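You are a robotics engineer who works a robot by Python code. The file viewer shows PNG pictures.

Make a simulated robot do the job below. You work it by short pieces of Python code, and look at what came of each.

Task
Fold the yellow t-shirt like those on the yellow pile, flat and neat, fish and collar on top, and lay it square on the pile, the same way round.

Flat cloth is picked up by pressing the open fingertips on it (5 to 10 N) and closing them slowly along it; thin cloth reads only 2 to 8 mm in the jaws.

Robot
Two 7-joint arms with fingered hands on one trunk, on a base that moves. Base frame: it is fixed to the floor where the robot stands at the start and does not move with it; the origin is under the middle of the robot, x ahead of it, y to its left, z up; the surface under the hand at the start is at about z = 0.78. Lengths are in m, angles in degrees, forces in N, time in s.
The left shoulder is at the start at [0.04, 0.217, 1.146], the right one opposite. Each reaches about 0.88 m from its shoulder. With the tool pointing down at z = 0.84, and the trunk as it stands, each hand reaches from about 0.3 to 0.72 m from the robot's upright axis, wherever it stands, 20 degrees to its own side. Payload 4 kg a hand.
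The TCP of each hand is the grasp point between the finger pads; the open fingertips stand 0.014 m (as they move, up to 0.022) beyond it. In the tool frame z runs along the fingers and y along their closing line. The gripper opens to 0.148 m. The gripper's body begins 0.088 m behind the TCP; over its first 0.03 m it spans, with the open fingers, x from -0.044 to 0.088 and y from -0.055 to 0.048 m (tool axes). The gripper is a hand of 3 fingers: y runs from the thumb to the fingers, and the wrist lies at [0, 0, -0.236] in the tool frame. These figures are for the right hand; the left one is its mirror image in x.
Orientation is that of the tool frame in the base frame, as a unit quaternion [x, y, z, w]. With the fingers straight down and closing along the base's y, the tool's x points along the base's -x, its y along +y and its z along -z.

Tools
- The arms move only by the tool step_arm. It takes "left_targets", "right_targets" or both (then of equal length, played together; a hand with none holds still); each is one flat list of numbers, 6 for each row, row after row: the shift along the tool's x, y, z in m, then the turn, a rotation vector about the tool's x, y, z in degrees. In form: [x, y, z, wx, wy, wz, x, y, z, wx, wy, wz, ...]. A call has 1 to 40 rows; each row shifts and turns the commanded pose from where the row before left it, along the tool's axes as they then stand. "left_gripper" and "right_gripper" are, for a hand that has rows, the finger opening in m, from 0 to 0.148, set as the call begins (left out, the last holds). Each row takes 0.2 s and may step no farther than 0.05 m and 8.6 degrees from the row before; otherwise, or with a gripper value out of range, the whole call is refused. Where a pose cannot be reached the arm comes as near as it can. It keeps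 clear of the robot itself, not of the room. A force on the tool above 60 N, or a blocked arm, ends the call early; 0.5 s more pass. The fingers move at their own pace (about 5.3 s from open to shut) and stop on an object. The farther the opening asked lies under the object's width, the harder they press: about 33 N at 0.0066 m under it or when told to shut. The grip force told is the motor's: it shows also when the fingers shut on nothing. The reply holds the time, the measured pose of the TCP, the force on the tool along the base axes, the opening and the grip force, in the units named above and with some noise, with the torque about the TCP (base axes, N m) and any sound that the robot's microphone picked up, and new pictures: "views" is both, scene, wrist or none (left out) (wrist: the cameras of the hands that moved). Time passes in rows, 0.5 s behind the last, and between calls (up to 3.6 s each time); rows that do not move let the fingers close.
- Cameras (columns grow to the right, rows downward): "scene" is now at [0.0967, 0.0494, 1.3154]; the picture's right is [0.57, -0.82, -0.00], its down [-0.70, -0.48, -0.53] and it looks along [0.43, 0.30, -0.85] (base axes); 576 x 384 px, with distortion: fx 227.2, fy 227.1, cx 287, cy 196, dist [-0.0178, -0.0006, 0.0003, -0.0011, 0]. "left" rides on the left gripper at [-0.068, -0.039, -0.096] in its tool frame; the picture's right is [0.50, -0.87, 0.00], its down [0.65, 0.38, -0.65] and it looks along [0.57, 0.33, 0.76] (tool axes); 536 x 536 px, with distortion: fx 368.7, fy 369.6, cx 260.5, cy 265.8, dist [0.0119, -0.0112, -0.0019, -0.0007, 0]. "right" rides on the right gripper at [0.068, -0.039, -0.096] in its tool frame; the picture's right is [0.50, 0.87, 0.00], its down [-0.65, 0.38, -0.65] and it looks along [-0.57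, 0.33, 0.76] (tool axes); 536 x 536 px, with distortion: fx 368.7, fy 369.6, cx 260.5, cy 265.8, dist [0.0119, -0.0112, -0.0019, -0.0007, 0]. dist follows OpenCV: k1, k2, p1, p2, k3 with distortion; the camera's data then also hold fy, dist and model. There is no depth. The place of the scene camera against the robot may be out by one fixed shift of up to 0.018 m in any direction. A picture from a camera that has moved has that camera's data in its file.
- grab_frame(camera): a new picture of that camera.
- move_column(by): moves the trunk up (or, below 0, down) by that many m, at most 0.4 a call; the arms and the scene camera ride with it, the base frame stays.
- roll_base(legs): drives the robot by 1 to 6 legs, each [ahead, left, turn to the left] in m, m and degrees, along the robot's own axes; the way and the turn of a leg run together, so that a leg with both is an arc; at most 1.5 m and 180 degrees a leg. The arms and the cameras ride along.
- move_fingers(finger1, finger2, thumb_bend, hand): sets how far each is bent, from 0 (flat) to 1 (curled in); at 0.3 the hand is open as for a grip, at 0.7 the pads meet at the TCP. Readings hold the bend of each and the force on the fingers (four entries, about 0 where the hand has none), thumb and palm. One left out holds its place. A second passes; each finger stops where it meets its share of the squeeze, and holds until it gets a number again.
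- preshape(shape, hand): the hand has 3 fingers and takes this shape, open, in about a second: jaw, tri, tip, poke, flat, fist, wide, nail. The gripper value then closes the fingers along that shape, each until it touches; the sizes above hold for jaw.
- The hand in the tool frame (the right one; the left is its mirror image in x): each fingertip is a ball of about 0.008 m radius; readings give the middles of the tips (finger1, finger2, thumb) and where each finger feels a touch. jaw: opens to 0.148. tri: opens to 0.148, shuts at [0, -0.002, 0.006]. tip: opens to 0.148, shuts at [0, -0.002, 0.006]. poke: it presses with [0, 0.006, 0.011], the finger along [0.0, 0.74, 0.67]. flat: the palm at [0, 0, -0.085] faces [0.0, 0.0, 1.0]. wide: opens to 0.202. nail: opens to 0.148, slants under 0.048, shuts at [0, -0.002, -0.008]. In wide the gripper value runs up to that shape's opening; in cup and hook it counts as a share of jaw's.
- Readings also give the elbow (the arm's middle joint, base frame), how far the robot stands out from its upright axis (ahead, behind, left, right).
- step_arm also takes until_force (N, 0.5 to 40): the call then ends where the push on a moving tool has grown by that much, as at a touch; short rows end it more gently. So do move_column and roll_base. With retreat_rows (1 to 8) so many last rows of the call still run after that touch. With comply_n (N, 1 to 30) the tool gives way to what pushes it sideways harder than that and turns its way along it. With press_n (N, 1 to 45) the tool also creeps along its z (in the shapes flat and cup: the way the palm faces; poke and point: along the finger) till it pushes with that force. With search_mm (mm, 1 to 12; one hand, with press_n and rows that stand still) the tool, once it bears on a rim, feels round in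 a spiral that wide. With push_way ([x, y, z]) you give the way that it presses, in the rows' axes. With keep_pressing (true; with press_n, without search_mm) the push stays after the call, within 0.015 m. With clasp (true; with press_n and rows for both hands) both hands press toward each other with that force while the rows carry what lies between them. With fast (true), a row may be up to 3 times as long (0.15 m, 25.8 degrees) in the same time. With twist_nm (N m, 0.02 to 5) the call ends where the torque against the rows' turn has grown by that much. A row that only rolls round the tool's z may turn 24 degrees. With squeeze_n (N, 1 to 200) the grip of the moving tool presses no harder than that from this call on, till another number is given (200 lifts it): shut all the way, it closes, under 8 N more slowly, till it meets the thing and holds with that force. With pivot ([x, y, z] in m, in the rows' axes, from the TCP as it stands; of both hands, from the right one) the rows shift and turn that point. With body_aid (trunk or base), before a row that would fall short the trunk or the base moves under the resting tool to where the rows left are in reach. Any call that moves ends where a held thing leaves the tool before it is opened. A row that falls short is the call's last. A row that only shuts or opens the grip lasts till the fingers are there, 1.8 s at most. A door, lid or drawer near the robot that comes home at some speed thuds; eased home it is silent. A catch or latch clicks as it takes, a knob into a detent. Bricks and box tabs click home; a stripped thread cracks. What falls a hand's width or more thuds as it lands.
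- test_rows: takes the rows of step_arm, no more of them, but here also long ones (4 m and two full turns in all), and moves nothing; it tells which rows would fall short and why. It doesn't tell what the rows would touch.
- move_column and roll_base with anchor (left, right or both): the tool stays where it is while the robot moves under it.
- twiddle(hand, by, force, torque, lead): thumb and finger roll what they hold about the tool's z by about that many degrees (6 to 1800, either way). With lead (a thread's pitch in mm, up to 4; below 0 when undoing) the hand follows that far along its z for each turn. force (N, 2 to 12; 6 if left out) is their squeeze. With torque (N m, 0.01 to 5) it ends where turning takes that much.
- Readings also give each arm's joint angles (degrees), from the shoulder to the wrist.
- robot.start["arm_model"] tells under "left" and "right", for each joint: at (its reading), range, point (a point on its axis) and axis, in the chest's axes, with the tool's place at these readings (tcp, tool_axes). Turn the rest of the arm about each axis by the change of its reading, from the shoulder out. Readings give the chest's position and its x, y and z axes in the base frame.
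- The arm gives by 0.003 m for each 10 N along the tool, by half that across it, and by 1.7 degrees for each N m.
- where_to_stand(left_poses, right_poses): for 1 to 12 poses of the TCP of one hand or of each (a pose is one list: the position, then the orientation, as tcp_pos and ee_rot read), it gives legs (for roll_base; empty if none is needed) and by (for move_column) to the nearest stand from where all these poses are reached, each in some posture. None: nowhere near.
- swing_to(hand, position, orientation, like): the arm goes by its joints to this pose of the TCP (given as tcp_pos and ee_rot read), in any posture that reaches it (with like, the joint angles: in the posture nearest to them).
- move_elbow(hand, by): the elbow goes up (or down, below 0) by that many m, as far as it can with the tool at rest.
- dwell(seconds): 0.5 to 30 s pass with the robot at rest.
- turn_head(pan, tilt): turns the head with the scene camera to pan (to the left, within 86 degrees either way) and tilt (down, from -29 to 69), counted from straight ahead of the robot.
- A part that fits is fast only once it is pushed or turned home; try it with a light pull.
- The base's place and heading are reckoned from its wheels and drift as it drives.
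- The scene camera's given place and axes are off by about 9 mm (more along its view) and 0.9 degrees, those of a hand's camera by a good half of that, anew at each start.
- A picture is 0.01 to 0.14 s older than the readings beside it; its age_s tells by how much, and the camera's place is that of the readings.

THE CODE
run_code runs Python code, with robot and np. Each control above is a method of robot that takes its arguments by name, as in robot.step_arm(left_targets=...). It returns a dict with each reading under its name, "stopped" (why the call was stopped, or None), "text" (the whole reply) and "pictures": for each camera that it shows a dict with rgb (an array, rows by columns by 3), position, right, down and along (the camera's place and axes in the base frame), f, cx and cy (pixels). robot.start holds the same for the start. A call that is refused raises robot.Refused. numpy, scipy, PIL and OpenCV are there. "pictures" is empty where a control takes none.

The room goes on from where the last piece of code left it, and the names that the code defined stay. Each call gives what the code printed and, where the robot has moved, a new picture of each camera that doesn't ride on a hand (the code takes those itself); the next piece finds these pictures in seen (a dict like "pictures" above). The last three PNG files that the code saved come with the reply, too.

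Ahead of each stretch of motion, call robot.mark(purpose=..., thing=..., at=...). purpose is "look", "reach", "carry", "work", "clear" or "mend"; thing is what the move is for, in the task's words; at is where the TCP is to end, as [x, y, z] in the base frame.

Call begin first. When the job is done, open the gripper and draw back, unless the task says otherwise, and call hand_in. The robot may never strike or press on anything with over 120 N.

Request:
begin()

```text
The code runs in /workdir/runs/start0.
time: 0.0
left_tcp_pos: [0.4563, 0.456, 1.0651]
left_ee_rot: [0.001, 1.0, 0.0, 0.0]
left_contact_force: [0.0, 0.0, 0.0]
left_torque: [0.0, 0.0, 0.0]
left_opening: 0.1479
left_finger_force: 0.2
left_shape: jaw
left_bend: [0.3, 0.3, 0.3]
left_finger forces: [0.0, 0.0, 0.0, 0.0, 0.0, 0.0]
left_fingertips: [[-0.071, 0.0412, 0.0062], [0.0712, 0.0412, 0.0054], [0.0003, -0.0815, 0.0056]]
left_joint angles: [104.5, -9.0, 80.6, 90.3, -59.7, -126.4, 50.7]
left_elbow: [0.393, 0.189, 1.242]
right_tcp_pos: [0.4519, -0.0185, 1.0904]
right_ee_rot: [0.006, 1.0, 0.002, -0.003]
right_contact_force: [0.0, 0.0, 0.0]
right_torque: [0.0, 0.0, 0.0]
right_opening: 0.1479
right_finger_force: 0.0
right_shape: jaw
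right_bend: [0.3, 0.3, 0.3]
right_finger forces: [0.0, 0.1, 0.0, 0.0, 0.0, 0.0]
right_fingertips: [[0.0712, 0.0406, 0.0069], [-0.0707, 0.0412, 0.0055], [-0.0007, -0.0815, 0.0054]]
right_joint angles: [111.0, 15.5, -85.3, 93.9, -110.9, 121.8, 129.6]
right_elbow: [0.375, -0.285, 1.277]
trunk travel left (down, up): [-0.317, 0.189]
robot x, y, heading: [0.0008, 0.0016, -0.2]
stands out: [0.55, 0.28, 0.52, 0.34]
chest position: [0.0056, 0.0008, 1.1452]
chest axes: [[1.0, 0.0, -0.0049], [0.0, 1.0, -0.0007], [0.0049, 0.0007, 1.0]]
head pan, tilt: [34.7, 57.9]
at 0 s; pictures: scene
```

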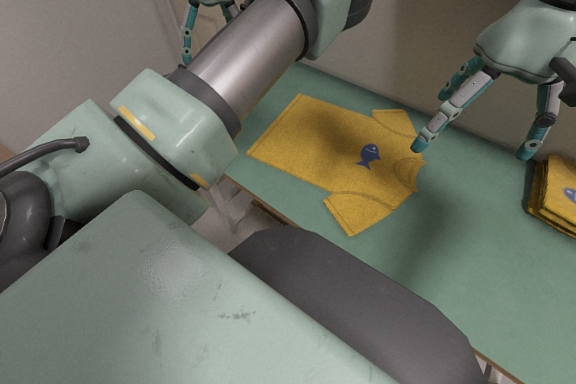

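```python
import numpy as np, cv2
from PIL import Image
print(robot.start.keys())
for k,v in robot.start.items():
    if k not in ('pictures','text'): print(k,v)
pics={}
for c in ['scene','left','right']:
    r=robot.grab_frame(camera=c)
    print(r.keys())
    p=r['pictures'][c]
    pics[c]=p
    print({k:v for k,v in p.items() if k!='rgb'})
    im=Image.fromarray(p['rgb'])
    im=im.resize((im.width*2,im.height*2),Image.LANCZOS)
    im.save(f'{c}0.png')
```

```text
dict_keys(['stopped', 'text', 'time', 'left_tcp_pos', 'left_ee_rot', 'left_contact_force', 'left_torque', 'left_opening', 'left_finger_force', 'left_shape', 'left_bend', 'left_finger forces', 'left_fingertips', 'left_joint angles', 'left_elbow', 'right_tcp_pos', 'right_ee_rot', 'right_contact_force', 'right_torque', 'right_opening', 'right_finger_force', 'right_shape', 'right_bend', 'right_finger forces', 'right_fingertips', 'right_joint angles', 'right_elbow', 'trunk travel left (down, up)', 'robot x, y, heading', 'stands out', 'chest position', 'chest axes', 'head pan, tilt', 'pictures', 'arm_model'])
stopped None
time 0.0
left_tcp_pos [0.4563, 0.456, 1.0651]
left_ee_rot [0.001, 1.0, 0.0, 0.0]
left_contact_force [0.0, 0.0, 0.0]
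left_torque [0.0, 0.0, 0.0]
left_opening 0.1479
left_finger_force 0.2
left_shape jaw
left_bend [0.3, 0.3, 0.3]
left_finger forces [0.0, 0.0, 0.0, 0.0, 0.0, 0.0]
left_fingertips [[-0.071, 0.0412, 0.0062], [0.0712, 0.0412, 0.0054], [0.0003, -0.0815, 0.0056]]
left_joint angles [104.5, -9.0, 80.6, 90.3, -59.7, -126.4, 50.7]
left_elbow [0.393, 0.189, 1.242]
right_tcp_pos [0.4519, -0.0185, 1.0904]
right_ee_rot [0.006, 1.0, 0.002, -0.003]
right_contact_force [0.0, 0.0, 0.0]
right_torque [0.0, 0.0, 0.0]
right_opening 0.1479
right_finger_force 0.0
right_shape jaw
right_bend [0.3, 0.3, 0.3]
right_finger forces [0.0, 0.1, 0.0, 0.0, 0.0, 0.0]
right_fingertips [[0.0712, 0.0406, 0.0069], [-0.0707, 0.0412, 0.0055], [-0.0007, -0.0815, 0.0054]]
right_joint angles [111.0, 15.5, -85.3, 93.9, -110.9, 121.8, 129.6]
right_elbow [0.375, -0.285, 1.277]
trunk travel left (down, up) [-0.317, 0.189]
robot x, y, heading [0.0008, 0.0016, -0.2]
stands out [0.55, 0.28, 0.52, 0.34]
chest position [0.0056, 0.0008, 1.1452]
chest axes [[1.0, 0.0, -0.0049], [0.0, 1.0, -0.0007], [0.0049, 0.0007, 1.0]]
head pan, tilt [34.7, 57.9]
arm_model {'left': {'at': [104.49, -9.01, 80.57, 90.29, -59.74, -126.36, 50.71], 'range': [[-66.0, 170.0], [-23.0, 147.0], [-147.0, 147.0], [2.0, 144.0], [-164.0, 164.0], [-164.0, 164.0], [-172.0, 172.0]], 'point': [[0.0344, 0.1457, 0.0011], [0.0344, 0.2158, 0.0011], [0.139, 0.1986, 0.0287], [0.3864, 0.1879, 0.099], [0.4243, 0.27, 0.1241], [0.4437, 0.4541, 0.1614], [0.4442, 0.4542, 0.1064]], 'axis': [[0.0, -1.0, -0.0007], [-0.2549, -0.0006, 0.967], [-0.955, 0.1567, -0.2517], [-0.2763, -0.1624, 0.9473], [-0.1027, -0.975, -0.1971], [0.5428, -0.672, 0.5038], [-0.009, -0.0019, 1.0]], 'slides': [False, False, False, False, False, False, False], 'tcp': [0.4458, 0.4546, -0.0743], 'tool_axes':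 [[-1.0, 0.0017, -0.009], [0.0016, 1.0, 0.0019], [0.009, 0.0019, -1.0]]}, 'right': {'at': [110.95, 15.47, -85.26, 93.86, -110.88, 121.83, 129.57], 'range': [[-66.0, 170.0], [-23.0, 147.0], [-147.0, 147.0], [2.0, 144.0], [-164.0, 164.0], [-164.0, 164.0], [-172.0, 172.0]], 'point': [[0.0344, -0.1472, 0.0009], [0.0344, -0.2173, 0.0009], [0.1328, -0.2466, 0.0391], [0.369, -0.286, 0.1335], [0.4104, -0.2053, 0.1577], [0.44, -0.0209, 0.186], [0.4403, -0.0207, 0.131]], 'axis': [[0.0, -1.0, -0.0007], [0.3622, 0.0006, -0.9321], [0.8983, -0.267, 0.3489], [-0.3815, -0.0803, 0.9209], [0.1569, 0.9761, 0.1501], [-0.5408, 0.6762, -0.5002], [0.0052, 0.0041, -1.0]], 'slides': [False, False, False, False, False, False, False], 'tcp': [0.4412, -0.0199, -0.0497], 'tool_axes': [[-0.9999, 0.0122, -0.0052], [0.0122, 0.9999, 0.0041], [0.0052, 0.0041, -1.0]]}}
dict_keys(['stopped', 'text', 'taken', 'pictures'])
{'position': array([0.0967, 0.0494, 1.3154]), 'right': array([ 0.5692, -0.8222, -0.0023]), 'down': array([-0.6991, -0.4825, -0.5276]), 'along': array([ 0.4327,  0.3019, -0.8495]), 'f': 227.2, 'cx': 287.0, 'cy': 196.0, 'fy': 227.1, 'dist': array([-0.0178, -0.0006,  0.0003, -0.0011,  0.    ]), 'model': 'radial', 'age_s': 0.016}
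dict_keys(['stopped', 'text', 'taken', 'pictures'])
{'position': array([0.5247, 0.4162, 1.1615]), 'right': array([-0.5017, -0.865 ,  0.001 ]), 'down': array([-0.6529,  0.3795,  0.6555]), 'along': array([-0.5674,  0.3283, -0.7552]), 'f': 368.7, 'cx': 260.5, 'cy': 265.8, 'fy': 369.6, 'dist': array([ 0.0119, -0.0112, -0.0019, -0.0007,  0.    ]), 'model': 'radial', 'age_s': 0.044}
dict_keys(['stopped', 'text', 'taken', 'pictures'])
{'position': array([ 0.3835, -0.0566,  1.1873]), 'right': array([-0.4892,  0.8722,  0.0052]), 'down': array([0.6639, 0.3685, 0.6508]), 'along': array([ 0.5657,  0.3218, -0.7593]), 'f': 368.7, 'cx': 260.5, 'cy': 265.8, 'fy': 369.6, 'dist': array([ 0.0119, -0.0112, -0.0019, -0.0007,  0.    ]), 'model': 'radial', 'age_s': 0.025}
at 0 s; pictures: scene0.png, left0.png, right0.png
```

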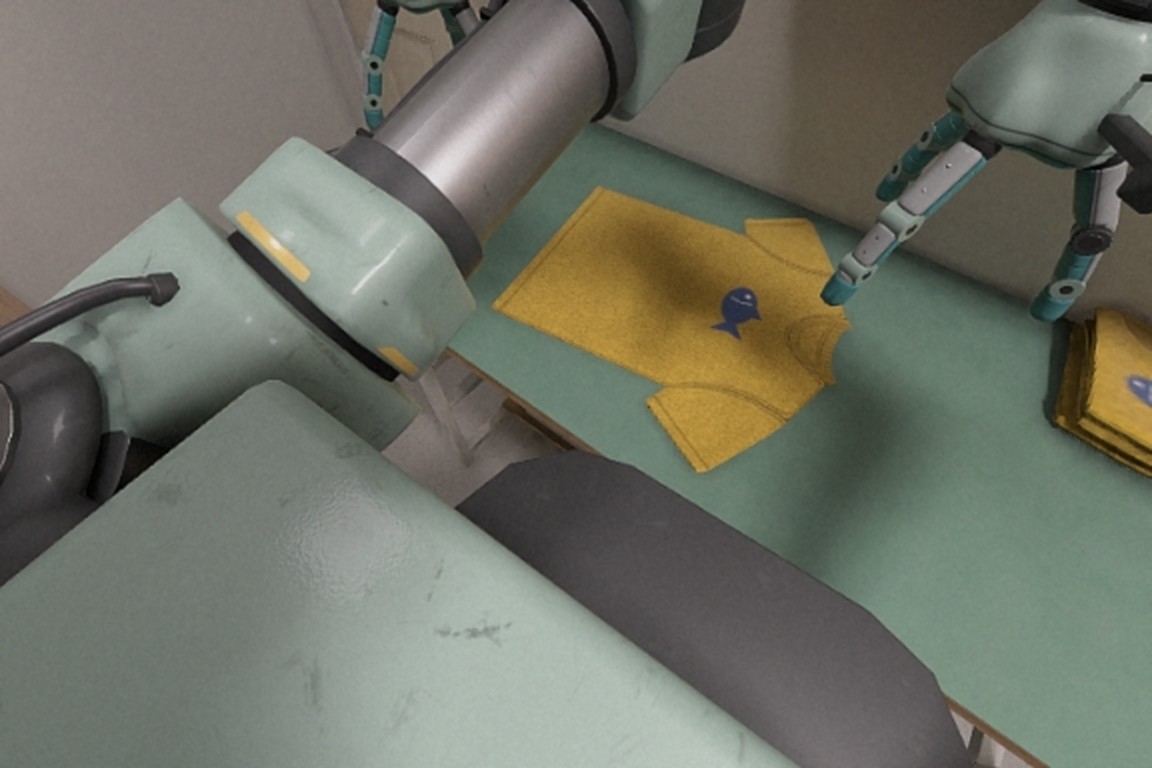

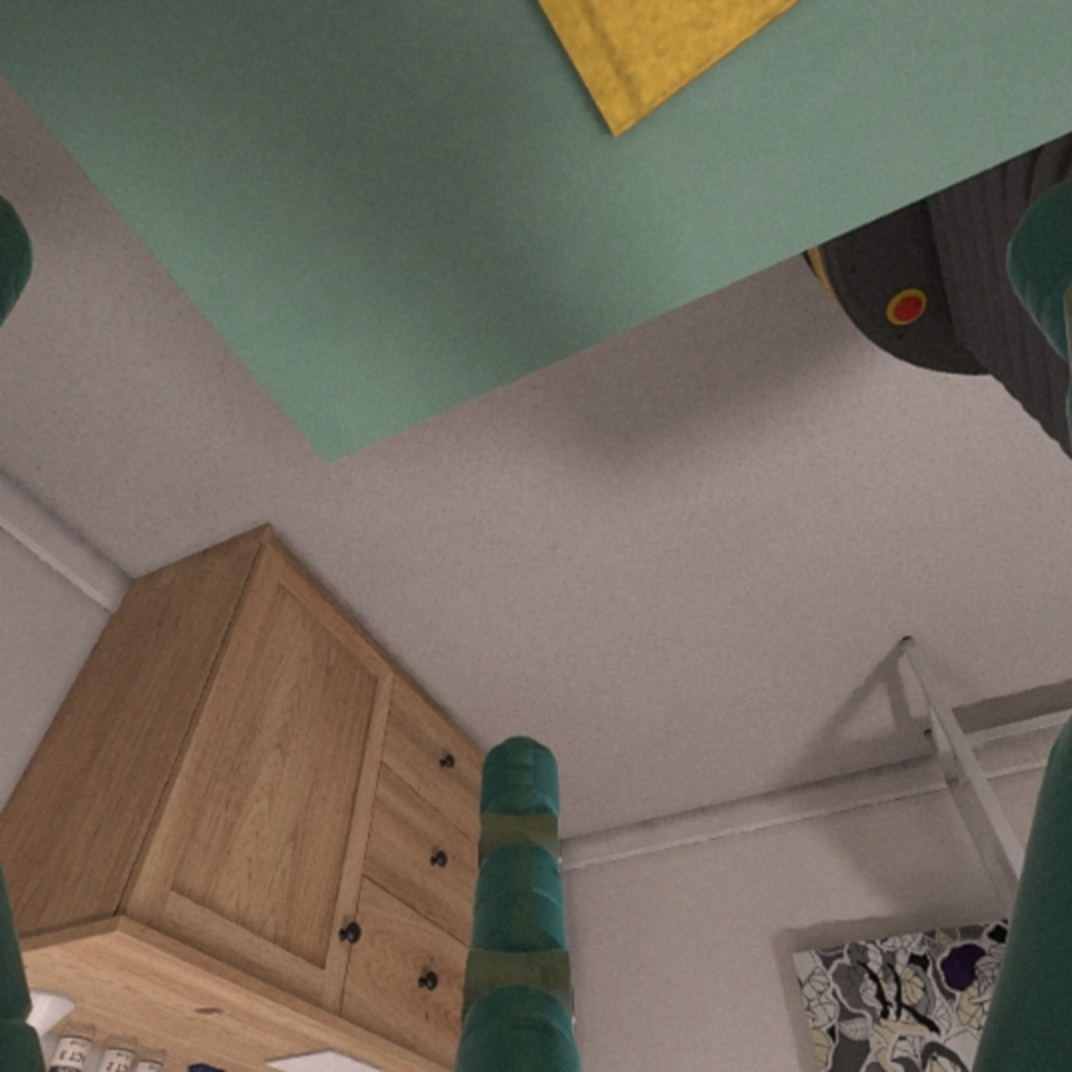

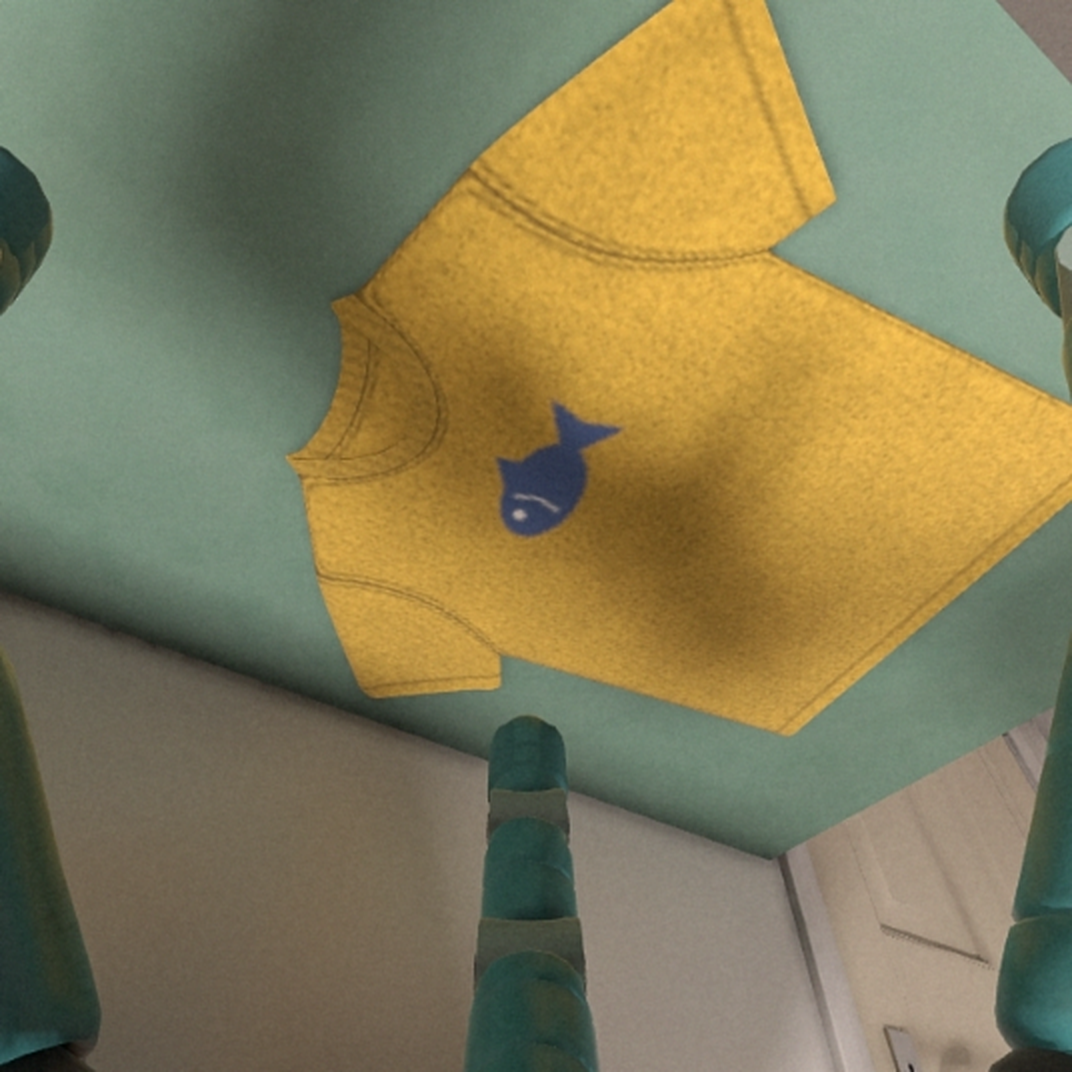

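```python
from scipy.spatial.transform import Rotation as Rot, Slerp
def K_of(p): return np.array([[p['f'],0,p['cx']],[0,p.get('fy',p['f']),p['cy']],[0,0,1.]])
def Rc(p): 
    M=np.array([p['right'],p['down'],p['along']]).T
    u,s,vt=np.linalg.svd(M); return u@vt
def ray(p,uv):
    uv=np.array(uv,float).reshape(-1,1,2)
    n=cv2.undistortPoints(uv,K_of(p),np.array(p['dist'])).reshape(-1,2)
    d=np.c_[n,np.ones(len(n))]@Rc(p).T
    return d/np.linalg.norm(d,axis=1)[:,None]
def onz(p,uv,z=0.78):
    d=ray(p,uv); o=np.array(p['position'])
    t=(z-o[2])/d[:,2]
    return o+d*t[:,None]
def proj(p,P):
    P=np.array(P,float).reshape(-1,3)
    X=(P-np.array(p['position']))@Rc(p)
    uv,_=cv2.projectPoints(X,np.zeros(3),np.zeros(3),K_of(p),np.array(p['dist']))
    uv=uv.reshape(-1,2); uv[X[:,2]<=0.01]=-1e4
    return uv
def ortho(p,xr,yr,z=0.78,res=0.001,grid=True,step=0.05):
    # top view: up = +x, left = +y
    xs=np.arange(xr[1],xr[0],-res); ys=np.arange(yr[1],yr[0],-res)
    X,Y=np.meshgrid(xs,ys,indexing='ij')
    P=np.c_[X.ravel(),Y.ravel(),np.full(X.size,z)]
    Xc=(P-np.array(p['position']))@Rc(p)
    zc=np.maximum(Xc[:,2],1e-3)
    a=Xc[:,0]/zc;b=Xc[:,1]/zc; r2=a*a+b*b
    k1,k2,p1,p2,k3=p['dist']
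    rad=1+k1*r2+k2*r2*r2
    u=p['f']*(a*rad+2*p1*a*b+p2*(r2+2*a*a))+p['cx']; v=p['fy']*(b*rad+p1*(r2+2*b*b)+2*p2*a*b)+p['cy']
    bad=(Xc[:,2]<0.01)|(r2>3.0); u[bad]=-100; v[bad]=-100
    img=cv2.remap(np.ascontiguousarray(p['rgb']),u.reshape(X.shape).astype('f4'),v.reshape(X.shape).astype('f4'),cv2.INTER_CUBIC)
    if grid:
        ov=img.copy()
        for x in np.arange(np.ceil(xr[0]/step)*step,xr[1],step):
            i=int(round((xr[1]-x)/res)); cv2.line(ov,(0,i),(img.shape[1],i),(255,255,255),1)
        for y in np.arange(np.ceil(yr[0]/step)*step,yr[1],step):
            j=int(round((yr[1]-y)/res)); cv2.line(ov,(j,0),(j,img.shape[0]),(255,255,255),1)
        img=cv2.addWeighted(ov,0.3,img,0.7,0)
        for x in np.arange(np.ceil(xr[0]/step)*step,xr[1],step):
            i=int(round((xr[1]-x)/res)); cv2.putText(img,f'{x:.2f}',(2,i-2),0,0.4,(255,0,0),1)
        for y in np.arange(np.ceil(yr[0]/step)*step,yr[1],step):
            j=int(round((yr[1]-y)/res)); cv2.putText(img,f'{y:.2f}',(j+2,12),0,0.4,(255,0,0),1)
    return img
def save(img,name,s=1):
    im=Image.fromarray(img)
    if s!=1: im=im.resize((int(im.width*s),int(im.height*s)),Image.LANCZOS)
    im.save(name)
robot.mark(purpose='look',thing='yellow pile',at=[0.4519,-0.0185,1.0904])
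r=robot.turn_head(pan=-20,tilt=50)
pics['s1']=r['pictures']['scene']
save(pics['s1']['rgb'],'s1.png',2)
save(ortho(pics['s1'],(0.2,0.95),(-0.7,0.6)),'o1.png')
save(ortho(pics['right'],(0.2,0.95),(-0.3,0.7)),'o2.png')
```

```text
at 2 s; pictures: scene, s1.png, o1.png, o2.png
```

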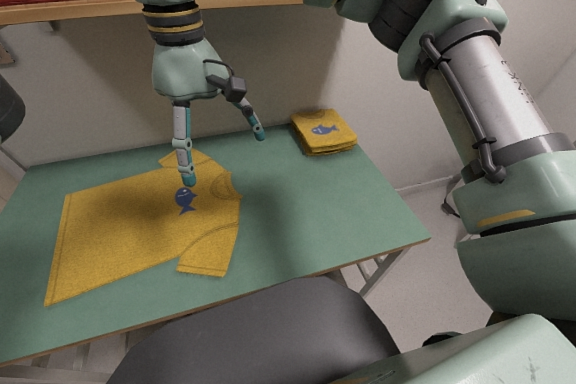

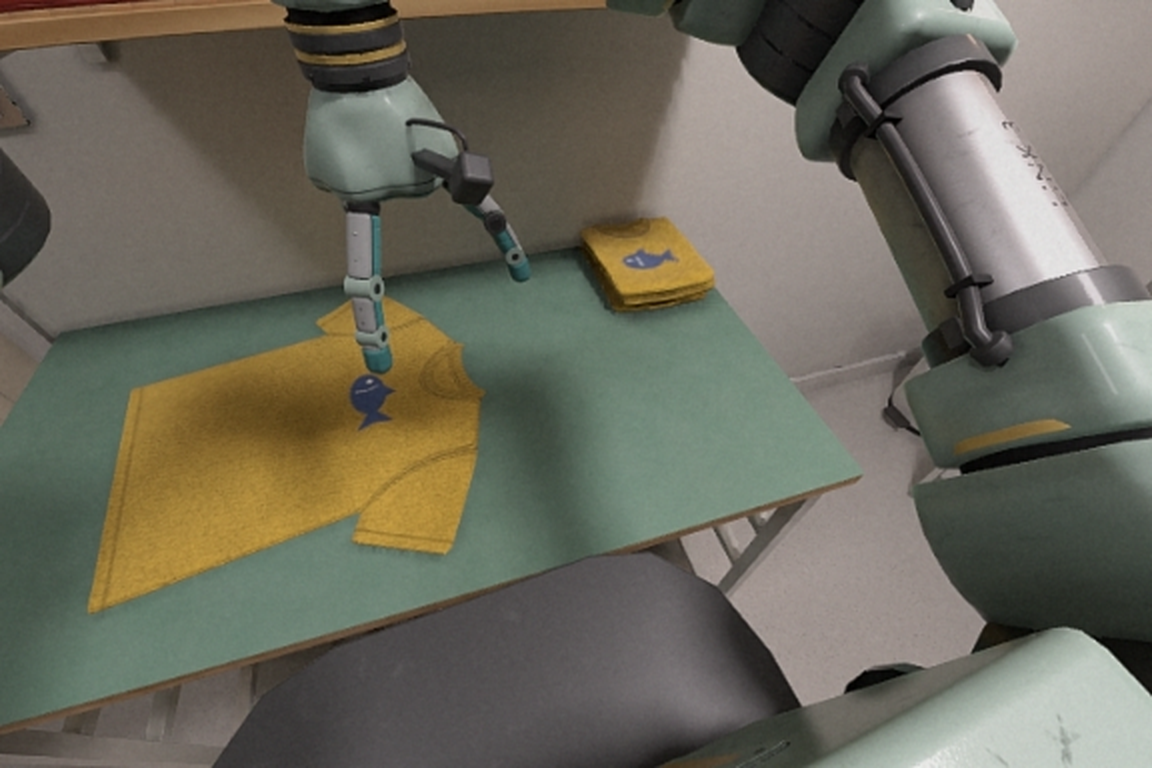

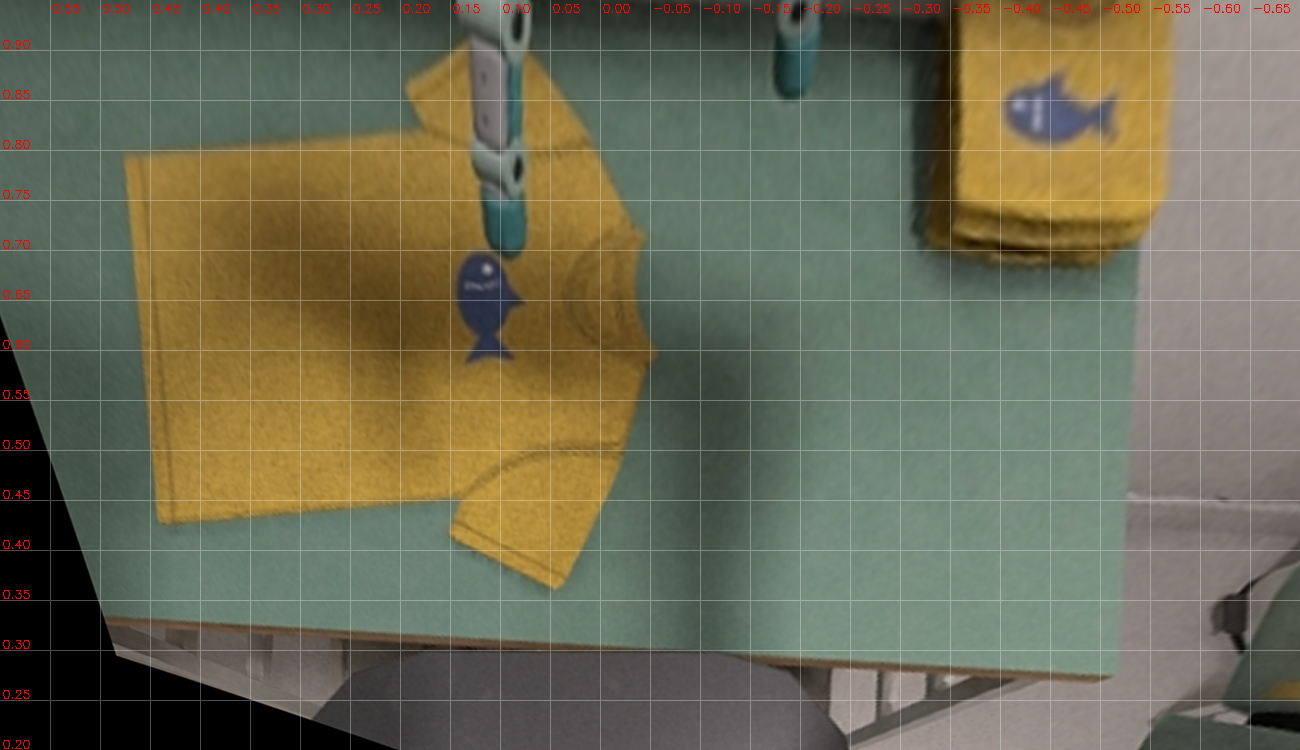

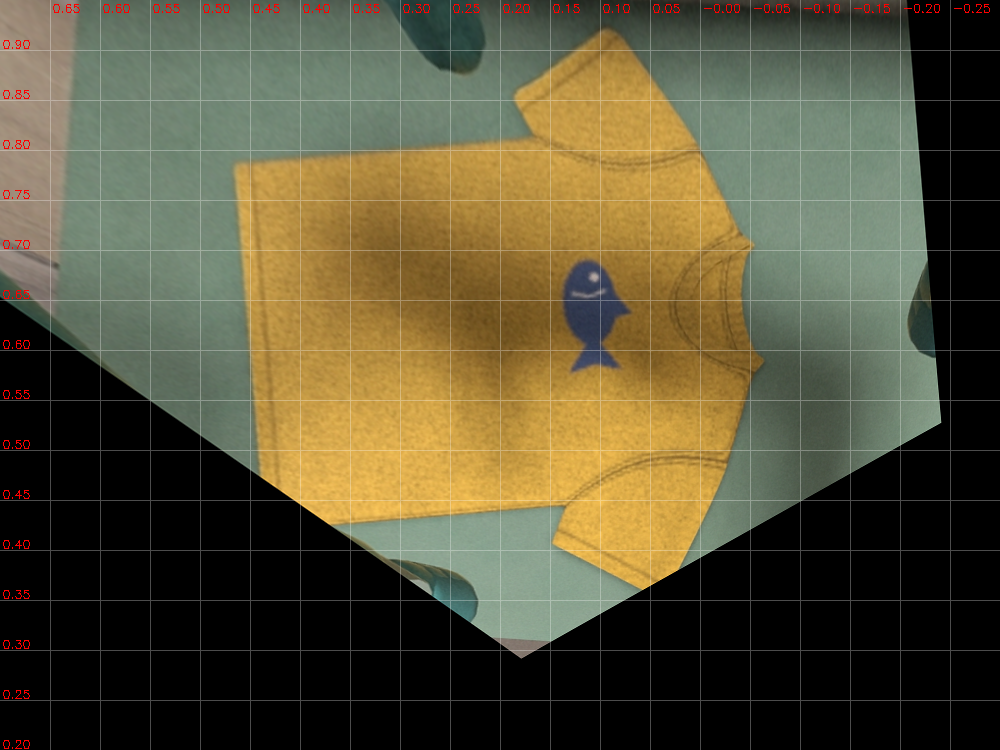

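```python
acc=[]
for i in range(8):
    acc.append(robot.grab_frame(camera='scene')['pictures']['scene'])
p=dict(acc[0]); p['rgb']=np.mean([a['rgb'].astype(float) for a in acc],0).astype('u1'); pics['s1']=p
print({k:v for k,v in p.items() if k!='rgb'})
save(p['rgb'][95:170,275:375],'pile.png',10)
save(ortho(p,(0.6,1.05),(-0.65,-0.2),z=0.83,res=0.0005),'o1.png')
save(pics['scene']['rgb'][140:250,500:576],'pile2.png',9)
```

```text
{'position': array([ 0.1177, -0.0322,  1.3281]), 'right': array([-0.3407, -0.9402,  0.0023]), 'down': array([-0.7226,  0.2603, -0.6404]), 'along': array([ 0.6015, -0.2198, -0.768 ]), 'f': 227.2, 'cx': 287.0, 'cy': 196.0, 'fy': 227.1, 'dist': array([-0.0178, -0.0006,  0.0003, -0.0011,  0.    ]), 'model': 'radial', 'age_s': 0.015}
at 2 s; pictures: pile.png, o1.png, pile2.png
```

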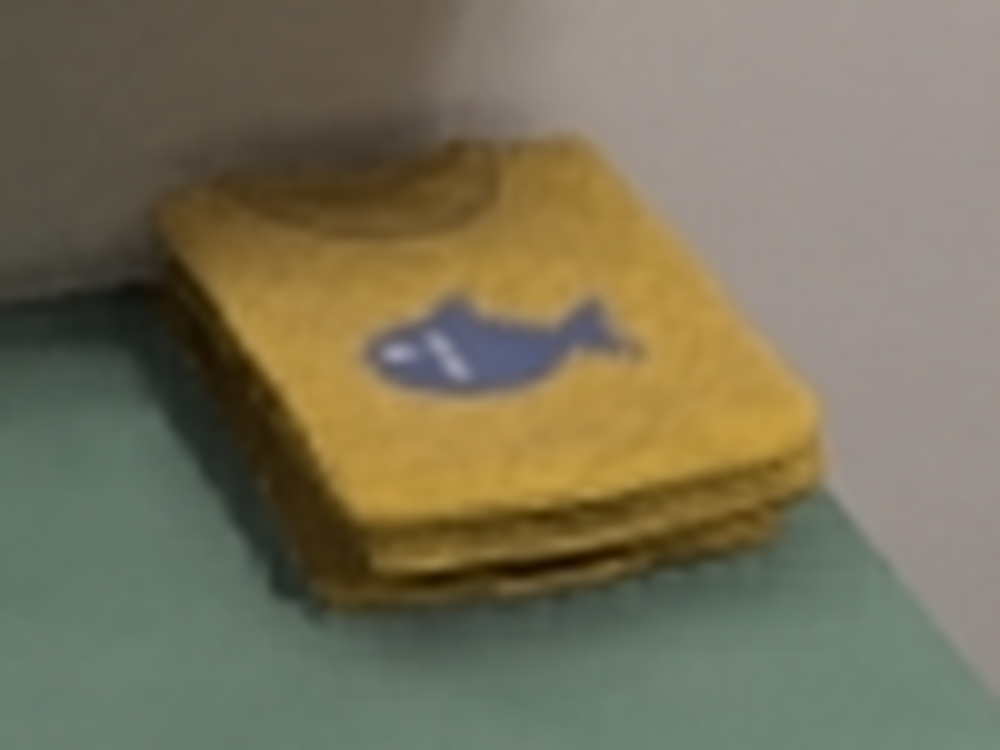

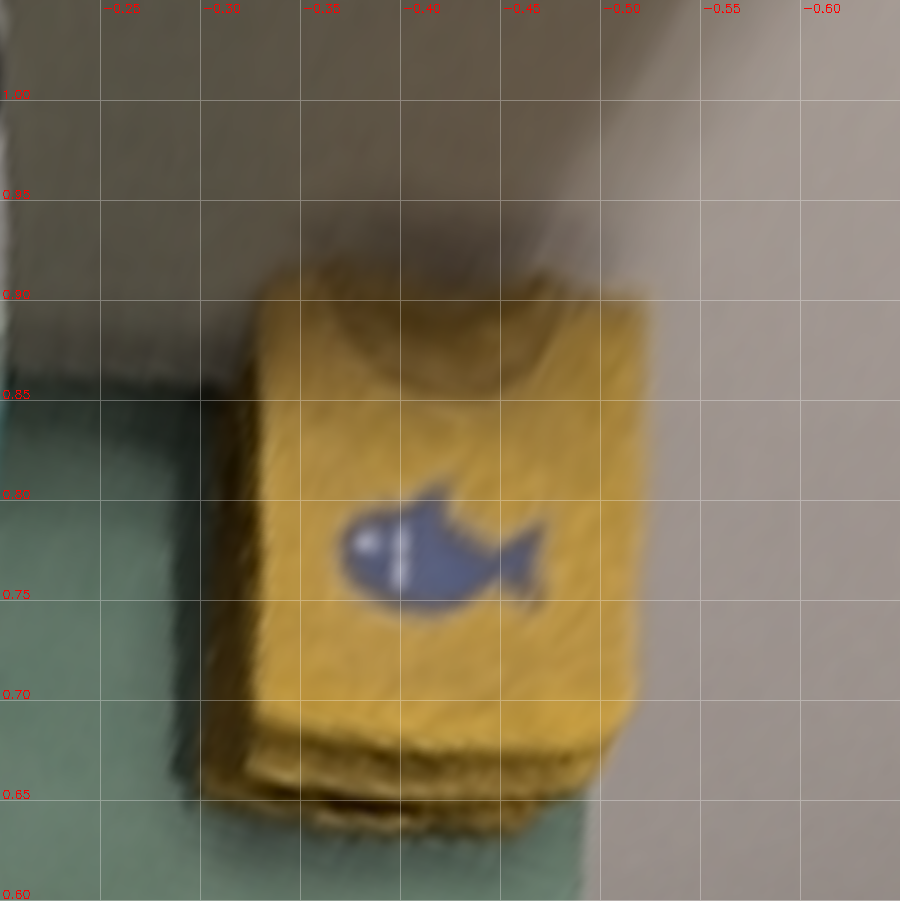

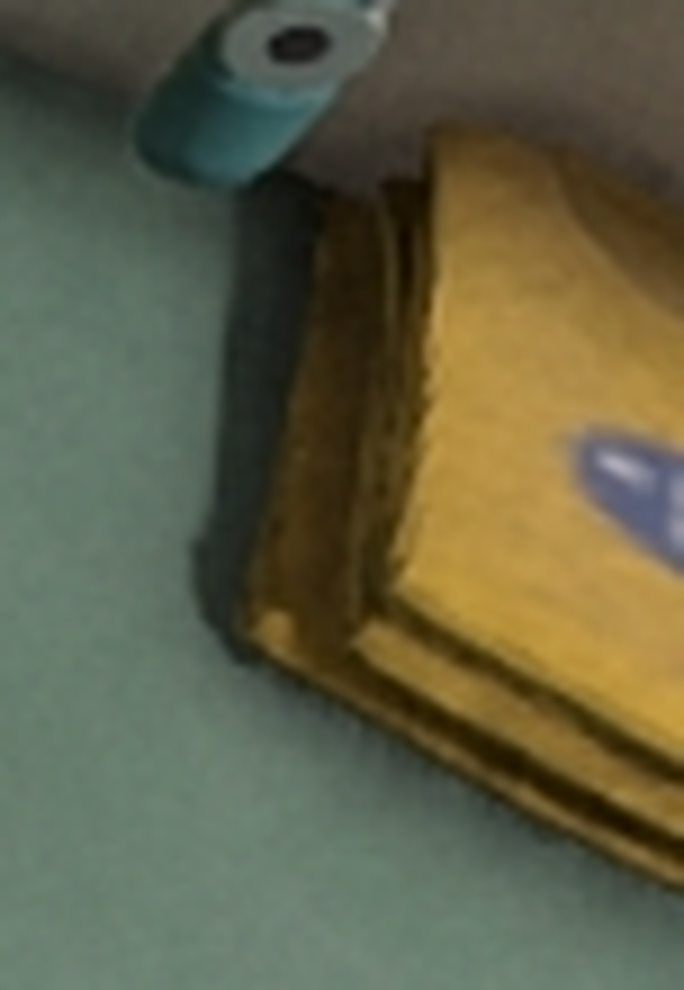

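```python
robot.mark(purpose='look',thing='shelf over the table and the yellow t-shirt',at=[0.4519,-0.0185,1.0904])
r=robot.turn_head(pan=5,tilt=30)
def avg(cam,n=6):
    acc=[robot.grab_frame(camera=cam)['pictures'][cam] for i in range(n)]
    p=dict(acc[-1]); p['rgb']=np.mean([a['rgb'].astype(float) for a in acc],0).astype('u1'); return p
pics['s2']=avg('scene')
print({k:v for k,v in pics['s2'].items() if k!='rgb'})
save(pics['s2']['rgb'],'s2.png',2.5)
```

```text
{'position': array([0.1434, 0.0109, 1.3655]), 'right': array([ 8.650e-02, -9.962e-01,  2.000e-04]), 'down': array([-0.5024, -0.0438, -0.8635]), 'along': array([ 0.8603,  0.0746, -0.5043]), 'f': 227.2, 'cx': 287.0, 'cy': 196.0, 'fy': 227.1, 'dist': array([-0.0178, -0.0006,  0.0003, -0.0011,  0.    ]), 'model': 'radial', 'age_s': 0.032}
at 3 s; pictures: scene, s2.png
```

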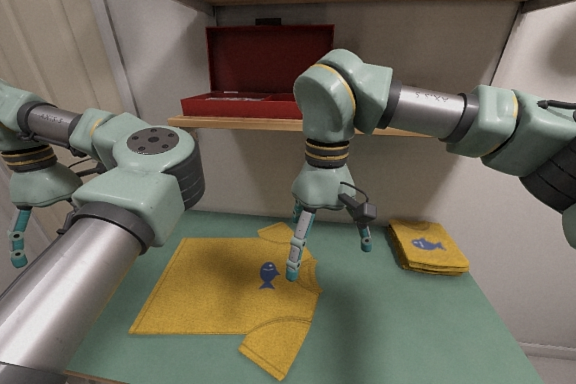

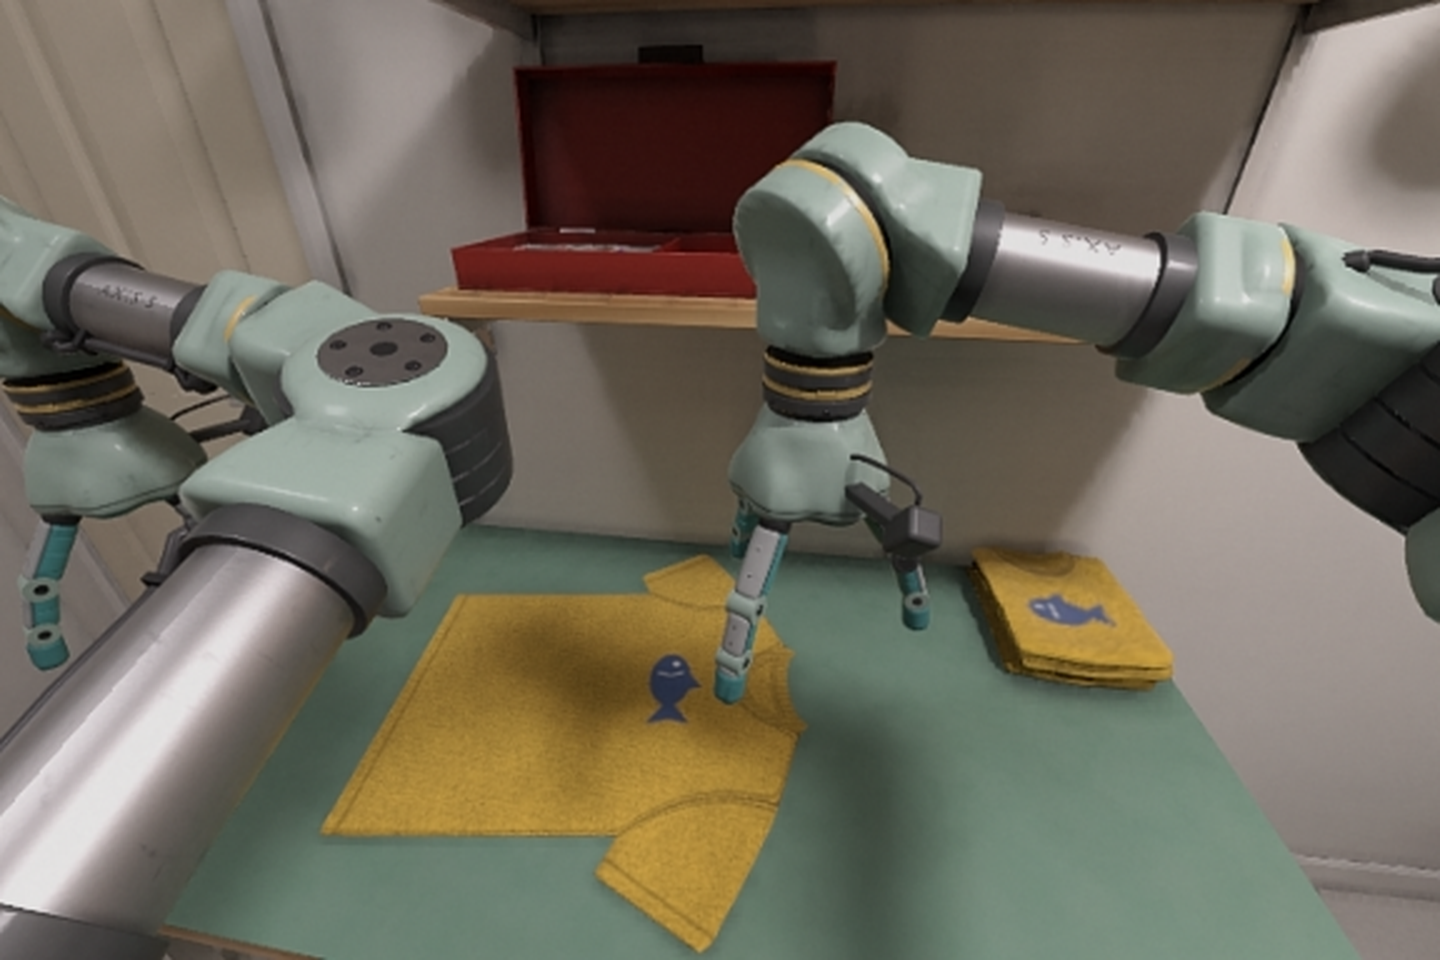

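```python
s1=pics['s1'];s2=pics['s2']
save(s1['rgb'][0:60,0:330],'a.png',4)
save(s2['rgb'][95:160,150:450],'b.png',4)
print('wall/table', onz(s2,np.array([[475,527],[700,541],[960,561]])/2.5))
print('table front', onz(s1,np.array([[0,722],[500,586],[860,477]])/2))
print('table back', onz(s1,np.array([[58,333],[300,295],[575,248]])/2))
print('right cam back', onz(pics['right'],np.array([[0,592],[400,733],[775,859]])/2))
print('left cam', onz(pics['left'],np.array([[330,463],[805,253],[0,75],[616,136]])/2))
```

```text
wall/table [[ 0.96878508  0.53075318  0.78      ]
 [ 0.96094957  0.11287998  0.78      ]
 [ 0.94077148 -0.33158194  0.78      ]]
table front [[ 0.33702905  0.49718893  0.78      ]
 [ 0.30036103 -0.00851397  0.78      ]
 [ 0.27118642 -0.50677373  0.78      ]]
table back [[ 0.9921555   0.637032    0.78      ]
 [ 0.95363747  0.22312325  0.78      ]
 [ 0.92376389 -0.32800725  0.78      ]]
right cam back [[ 0.93731024 -0.20671787  0.78      ]
 [ 0.96141591  0.13855768  0.78      ]
 [ 0.98399065  0.62567953  0.78      ]]
left cam [[0.34834161 0.65779685 0.78      ]
 [0.32828341 0.36043499 0.78      ]
 [0.58570688 0.64793397 0.78      ]
 [0.42643899 0.42143383 0.78      ]]
at 3 s; pictures: a.png, b.png
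```

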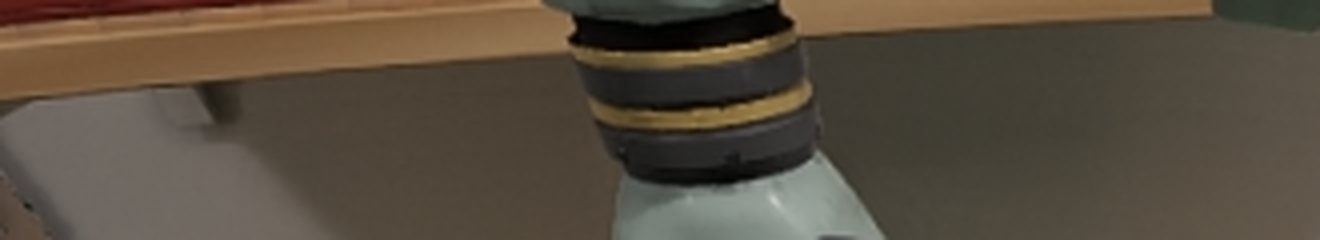

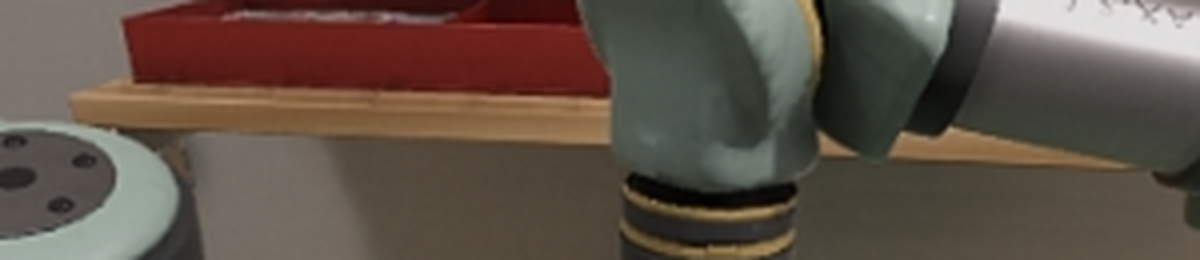

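```python
e1=np.array([[0,101],[300,77],[560,55],[820,37],[1200,16]])/4-0.375
e2=np.array([[100,121],[300,132],[600,143],[900,156],[1140,169]])/4-0.375+[150,95]
th=np.radians(-3.3); n=np.array([np.cos(th),np.sin(th),0])
for d in [0.6,0.65,0.7,0.75,0.8]:
    out=[]
    for p,e in((s1,e1),(s2,e2)):
        D=ray(p,e);o=np.array(p['position']);t=(d-o@n)/(D@n);P=o+D*t[:,None]; out.append(P)
    print(d,out[0][:,1].round(2),out[0][:,2].round(3),out[1][:,1].round(2),out[1][:,2].round(3))
# bracket tip on wall
for p,e in((s1,[[228/4,123/4]]),(s2,[[150+190/4,95+185/4]]),(s2,[[538/2.5,15/2.5],[1310/2.5,5/2.5]])):
    D=ray(p,e);o=np.array(p['position']);t=(0.95-o@n)/(D@n);print(o+D*t[:,None])
```

```text
0.6 [ 0.22  0.12  0.03 -0.07 -0.23] [1.247 1.245 1.245 1.244 1.243] [ 0.29  0.18  0.03 -0.12 -0.23] [1.252 1.25  1.25  1.249 1.248]
0.65 [ 0.24  0.14  0.04 -0.07 -0.25] [1.238 1.236 1.236 1.235 1.234] [ 0.33  0.2   0.03 -0.13 -0.26] [1.24  1.237 1.237 1.237 1.235]
0.7 [ 0.27  0.15  0.05 -0.07 -0.27] [1.23  1.227 1.227 1.227 1.225] [ 0.36  0.22  0.03 -0.15 -0.28] [1.228 1.225 1.225 1.224 1.223]
0.75 [ 0.3   0.17  0.05 -0.08 -0.29] [1.221 1.219 1.219 1.218 1.217] [ 0.39  0.24  0.03 -0.16 -0.31] [1.215 1.212 1.212 1.211 1.21 ]
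0.8 [ 0.32  0.19  0.06 -0.08 -0.31] [1.213 1.21  1.21  1.209 1.208] [ 0.42  0.26  0.03 -0.18 -0.34] [1.203 1.2   1.199 1.199 1.197]
[[0.96816747 0.28771564 1.16338089]]
[[0.97646705 0.43165658 1.10573462]]
[[ 0.96846724  0.29291454  1.51565967]
 [ 0.92112739 -0.52810774  1.51264125]]
at 3 s; pictures: none, as the robot has not moved
```

```python
def gam(a,g=0.6): return (255*(a/255.)**g).astype('u1')
save(gam(s1['rgb'][230:384,0:460]),'a.png',3)
save(gam(pics['scene']['rgb'][150:384,190:576]),'b.png',3.5)
pl=avg('left'); pics['left']=pl
save(gam(pl['rgb'][40:260,360:536]),'c.png',4)
for z in (0.2,0.25,0.3,0.35):
    print(z,onz(pl,np.array([[805,253],[830,305],[870,345],[930,370],[990,375],[906,307]])/2,z)[:,:2].round(3).tolist())
for z in (0,0.1,0.2,0.3,0.45,0.6,0.7):
    print(z,onz(s1,np.array([[100,750],[230,750],[720,592],[765,520]])/2,z)[:,:2].round(3).tolist(),onz(pics['scene'],np.array([[468,460],[505,402],[560,445]])/2,z)[:,:2].round(3).tolist())
```

```text
0.2 [[0.029, 0.275], [-0.058, 0.265], [-0.146, 0.232], [-0.23, 0.166], [-0.283, 0.091], [-0.114, 0.176]]
0.25 [[0.055, 0.282], [-0.028, 0.273], [-0.111, 0.241], [-0.191, 0.179], [-0.241, 0.108], [-0.08, 0.189]]
0.3 [[0.08, 0.289], [0.002, 0.281], [-0.076, 0.251], [-0.152, 0.192], [-0.199, 0.125], [-0.047, 0.201]]
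0.35 [[0.106, 0.297], [0.033, 0.289], [-0.041, 0.26], [-0.112, 0.205], [-0.157, 0.142], [-0.014, 0.214]]
0 [[0.509, 0.999], [0.41, 0.707], [0.334, -0.549], [0.472, -0.794]] [[0.373, 0.647], [0.602, 0.685], [0.578, 0.441]]
0.1 [[0.479, 0.921], [0.388, 0.651], [0.318, -0.51], [0.445, -0.736]] [[0.352, 0.601], [0.564, 0.637], [0.542, 0.411]]
0.2 [[0.45, 0.844], [0.366, 0.596], [0.302, -0.471], [0.418, -0.679]] [[0.331, 0.556], [0.525, 0.589], [0.505, 0.381]]
0.3 [[0.42, 0.766], [0.344, 0.54], [0.285, -0.432], [0.392, -0.622]] [[0.31, 0.511], [0.487, 0.54], [0.469, 0.351]]
0.45 [[0.376, 0.65], [0.311, 0.457], [0.261, -0.374], [0.352, -0.536]] [[0.279, 0.442], [0.429, 0.468], [0.414, 0.307]]
0.6 [[0.332, 0.533], [0.278, 0.373], [0.236, -0.315], [0.312, -0.45]] [[0.247, 0.374], [0.372, 0.395], [0.359, 0.262]]
0.7 [[0.303, 0.455], [0.256, 0.317], [0.22, -0.276], [0.285, -0.392]] [[0.226, 0.329], [0.333, 0.347], [0.322, 0.232]]
at 3 s; pictures: a.png, b.png, c.png
```

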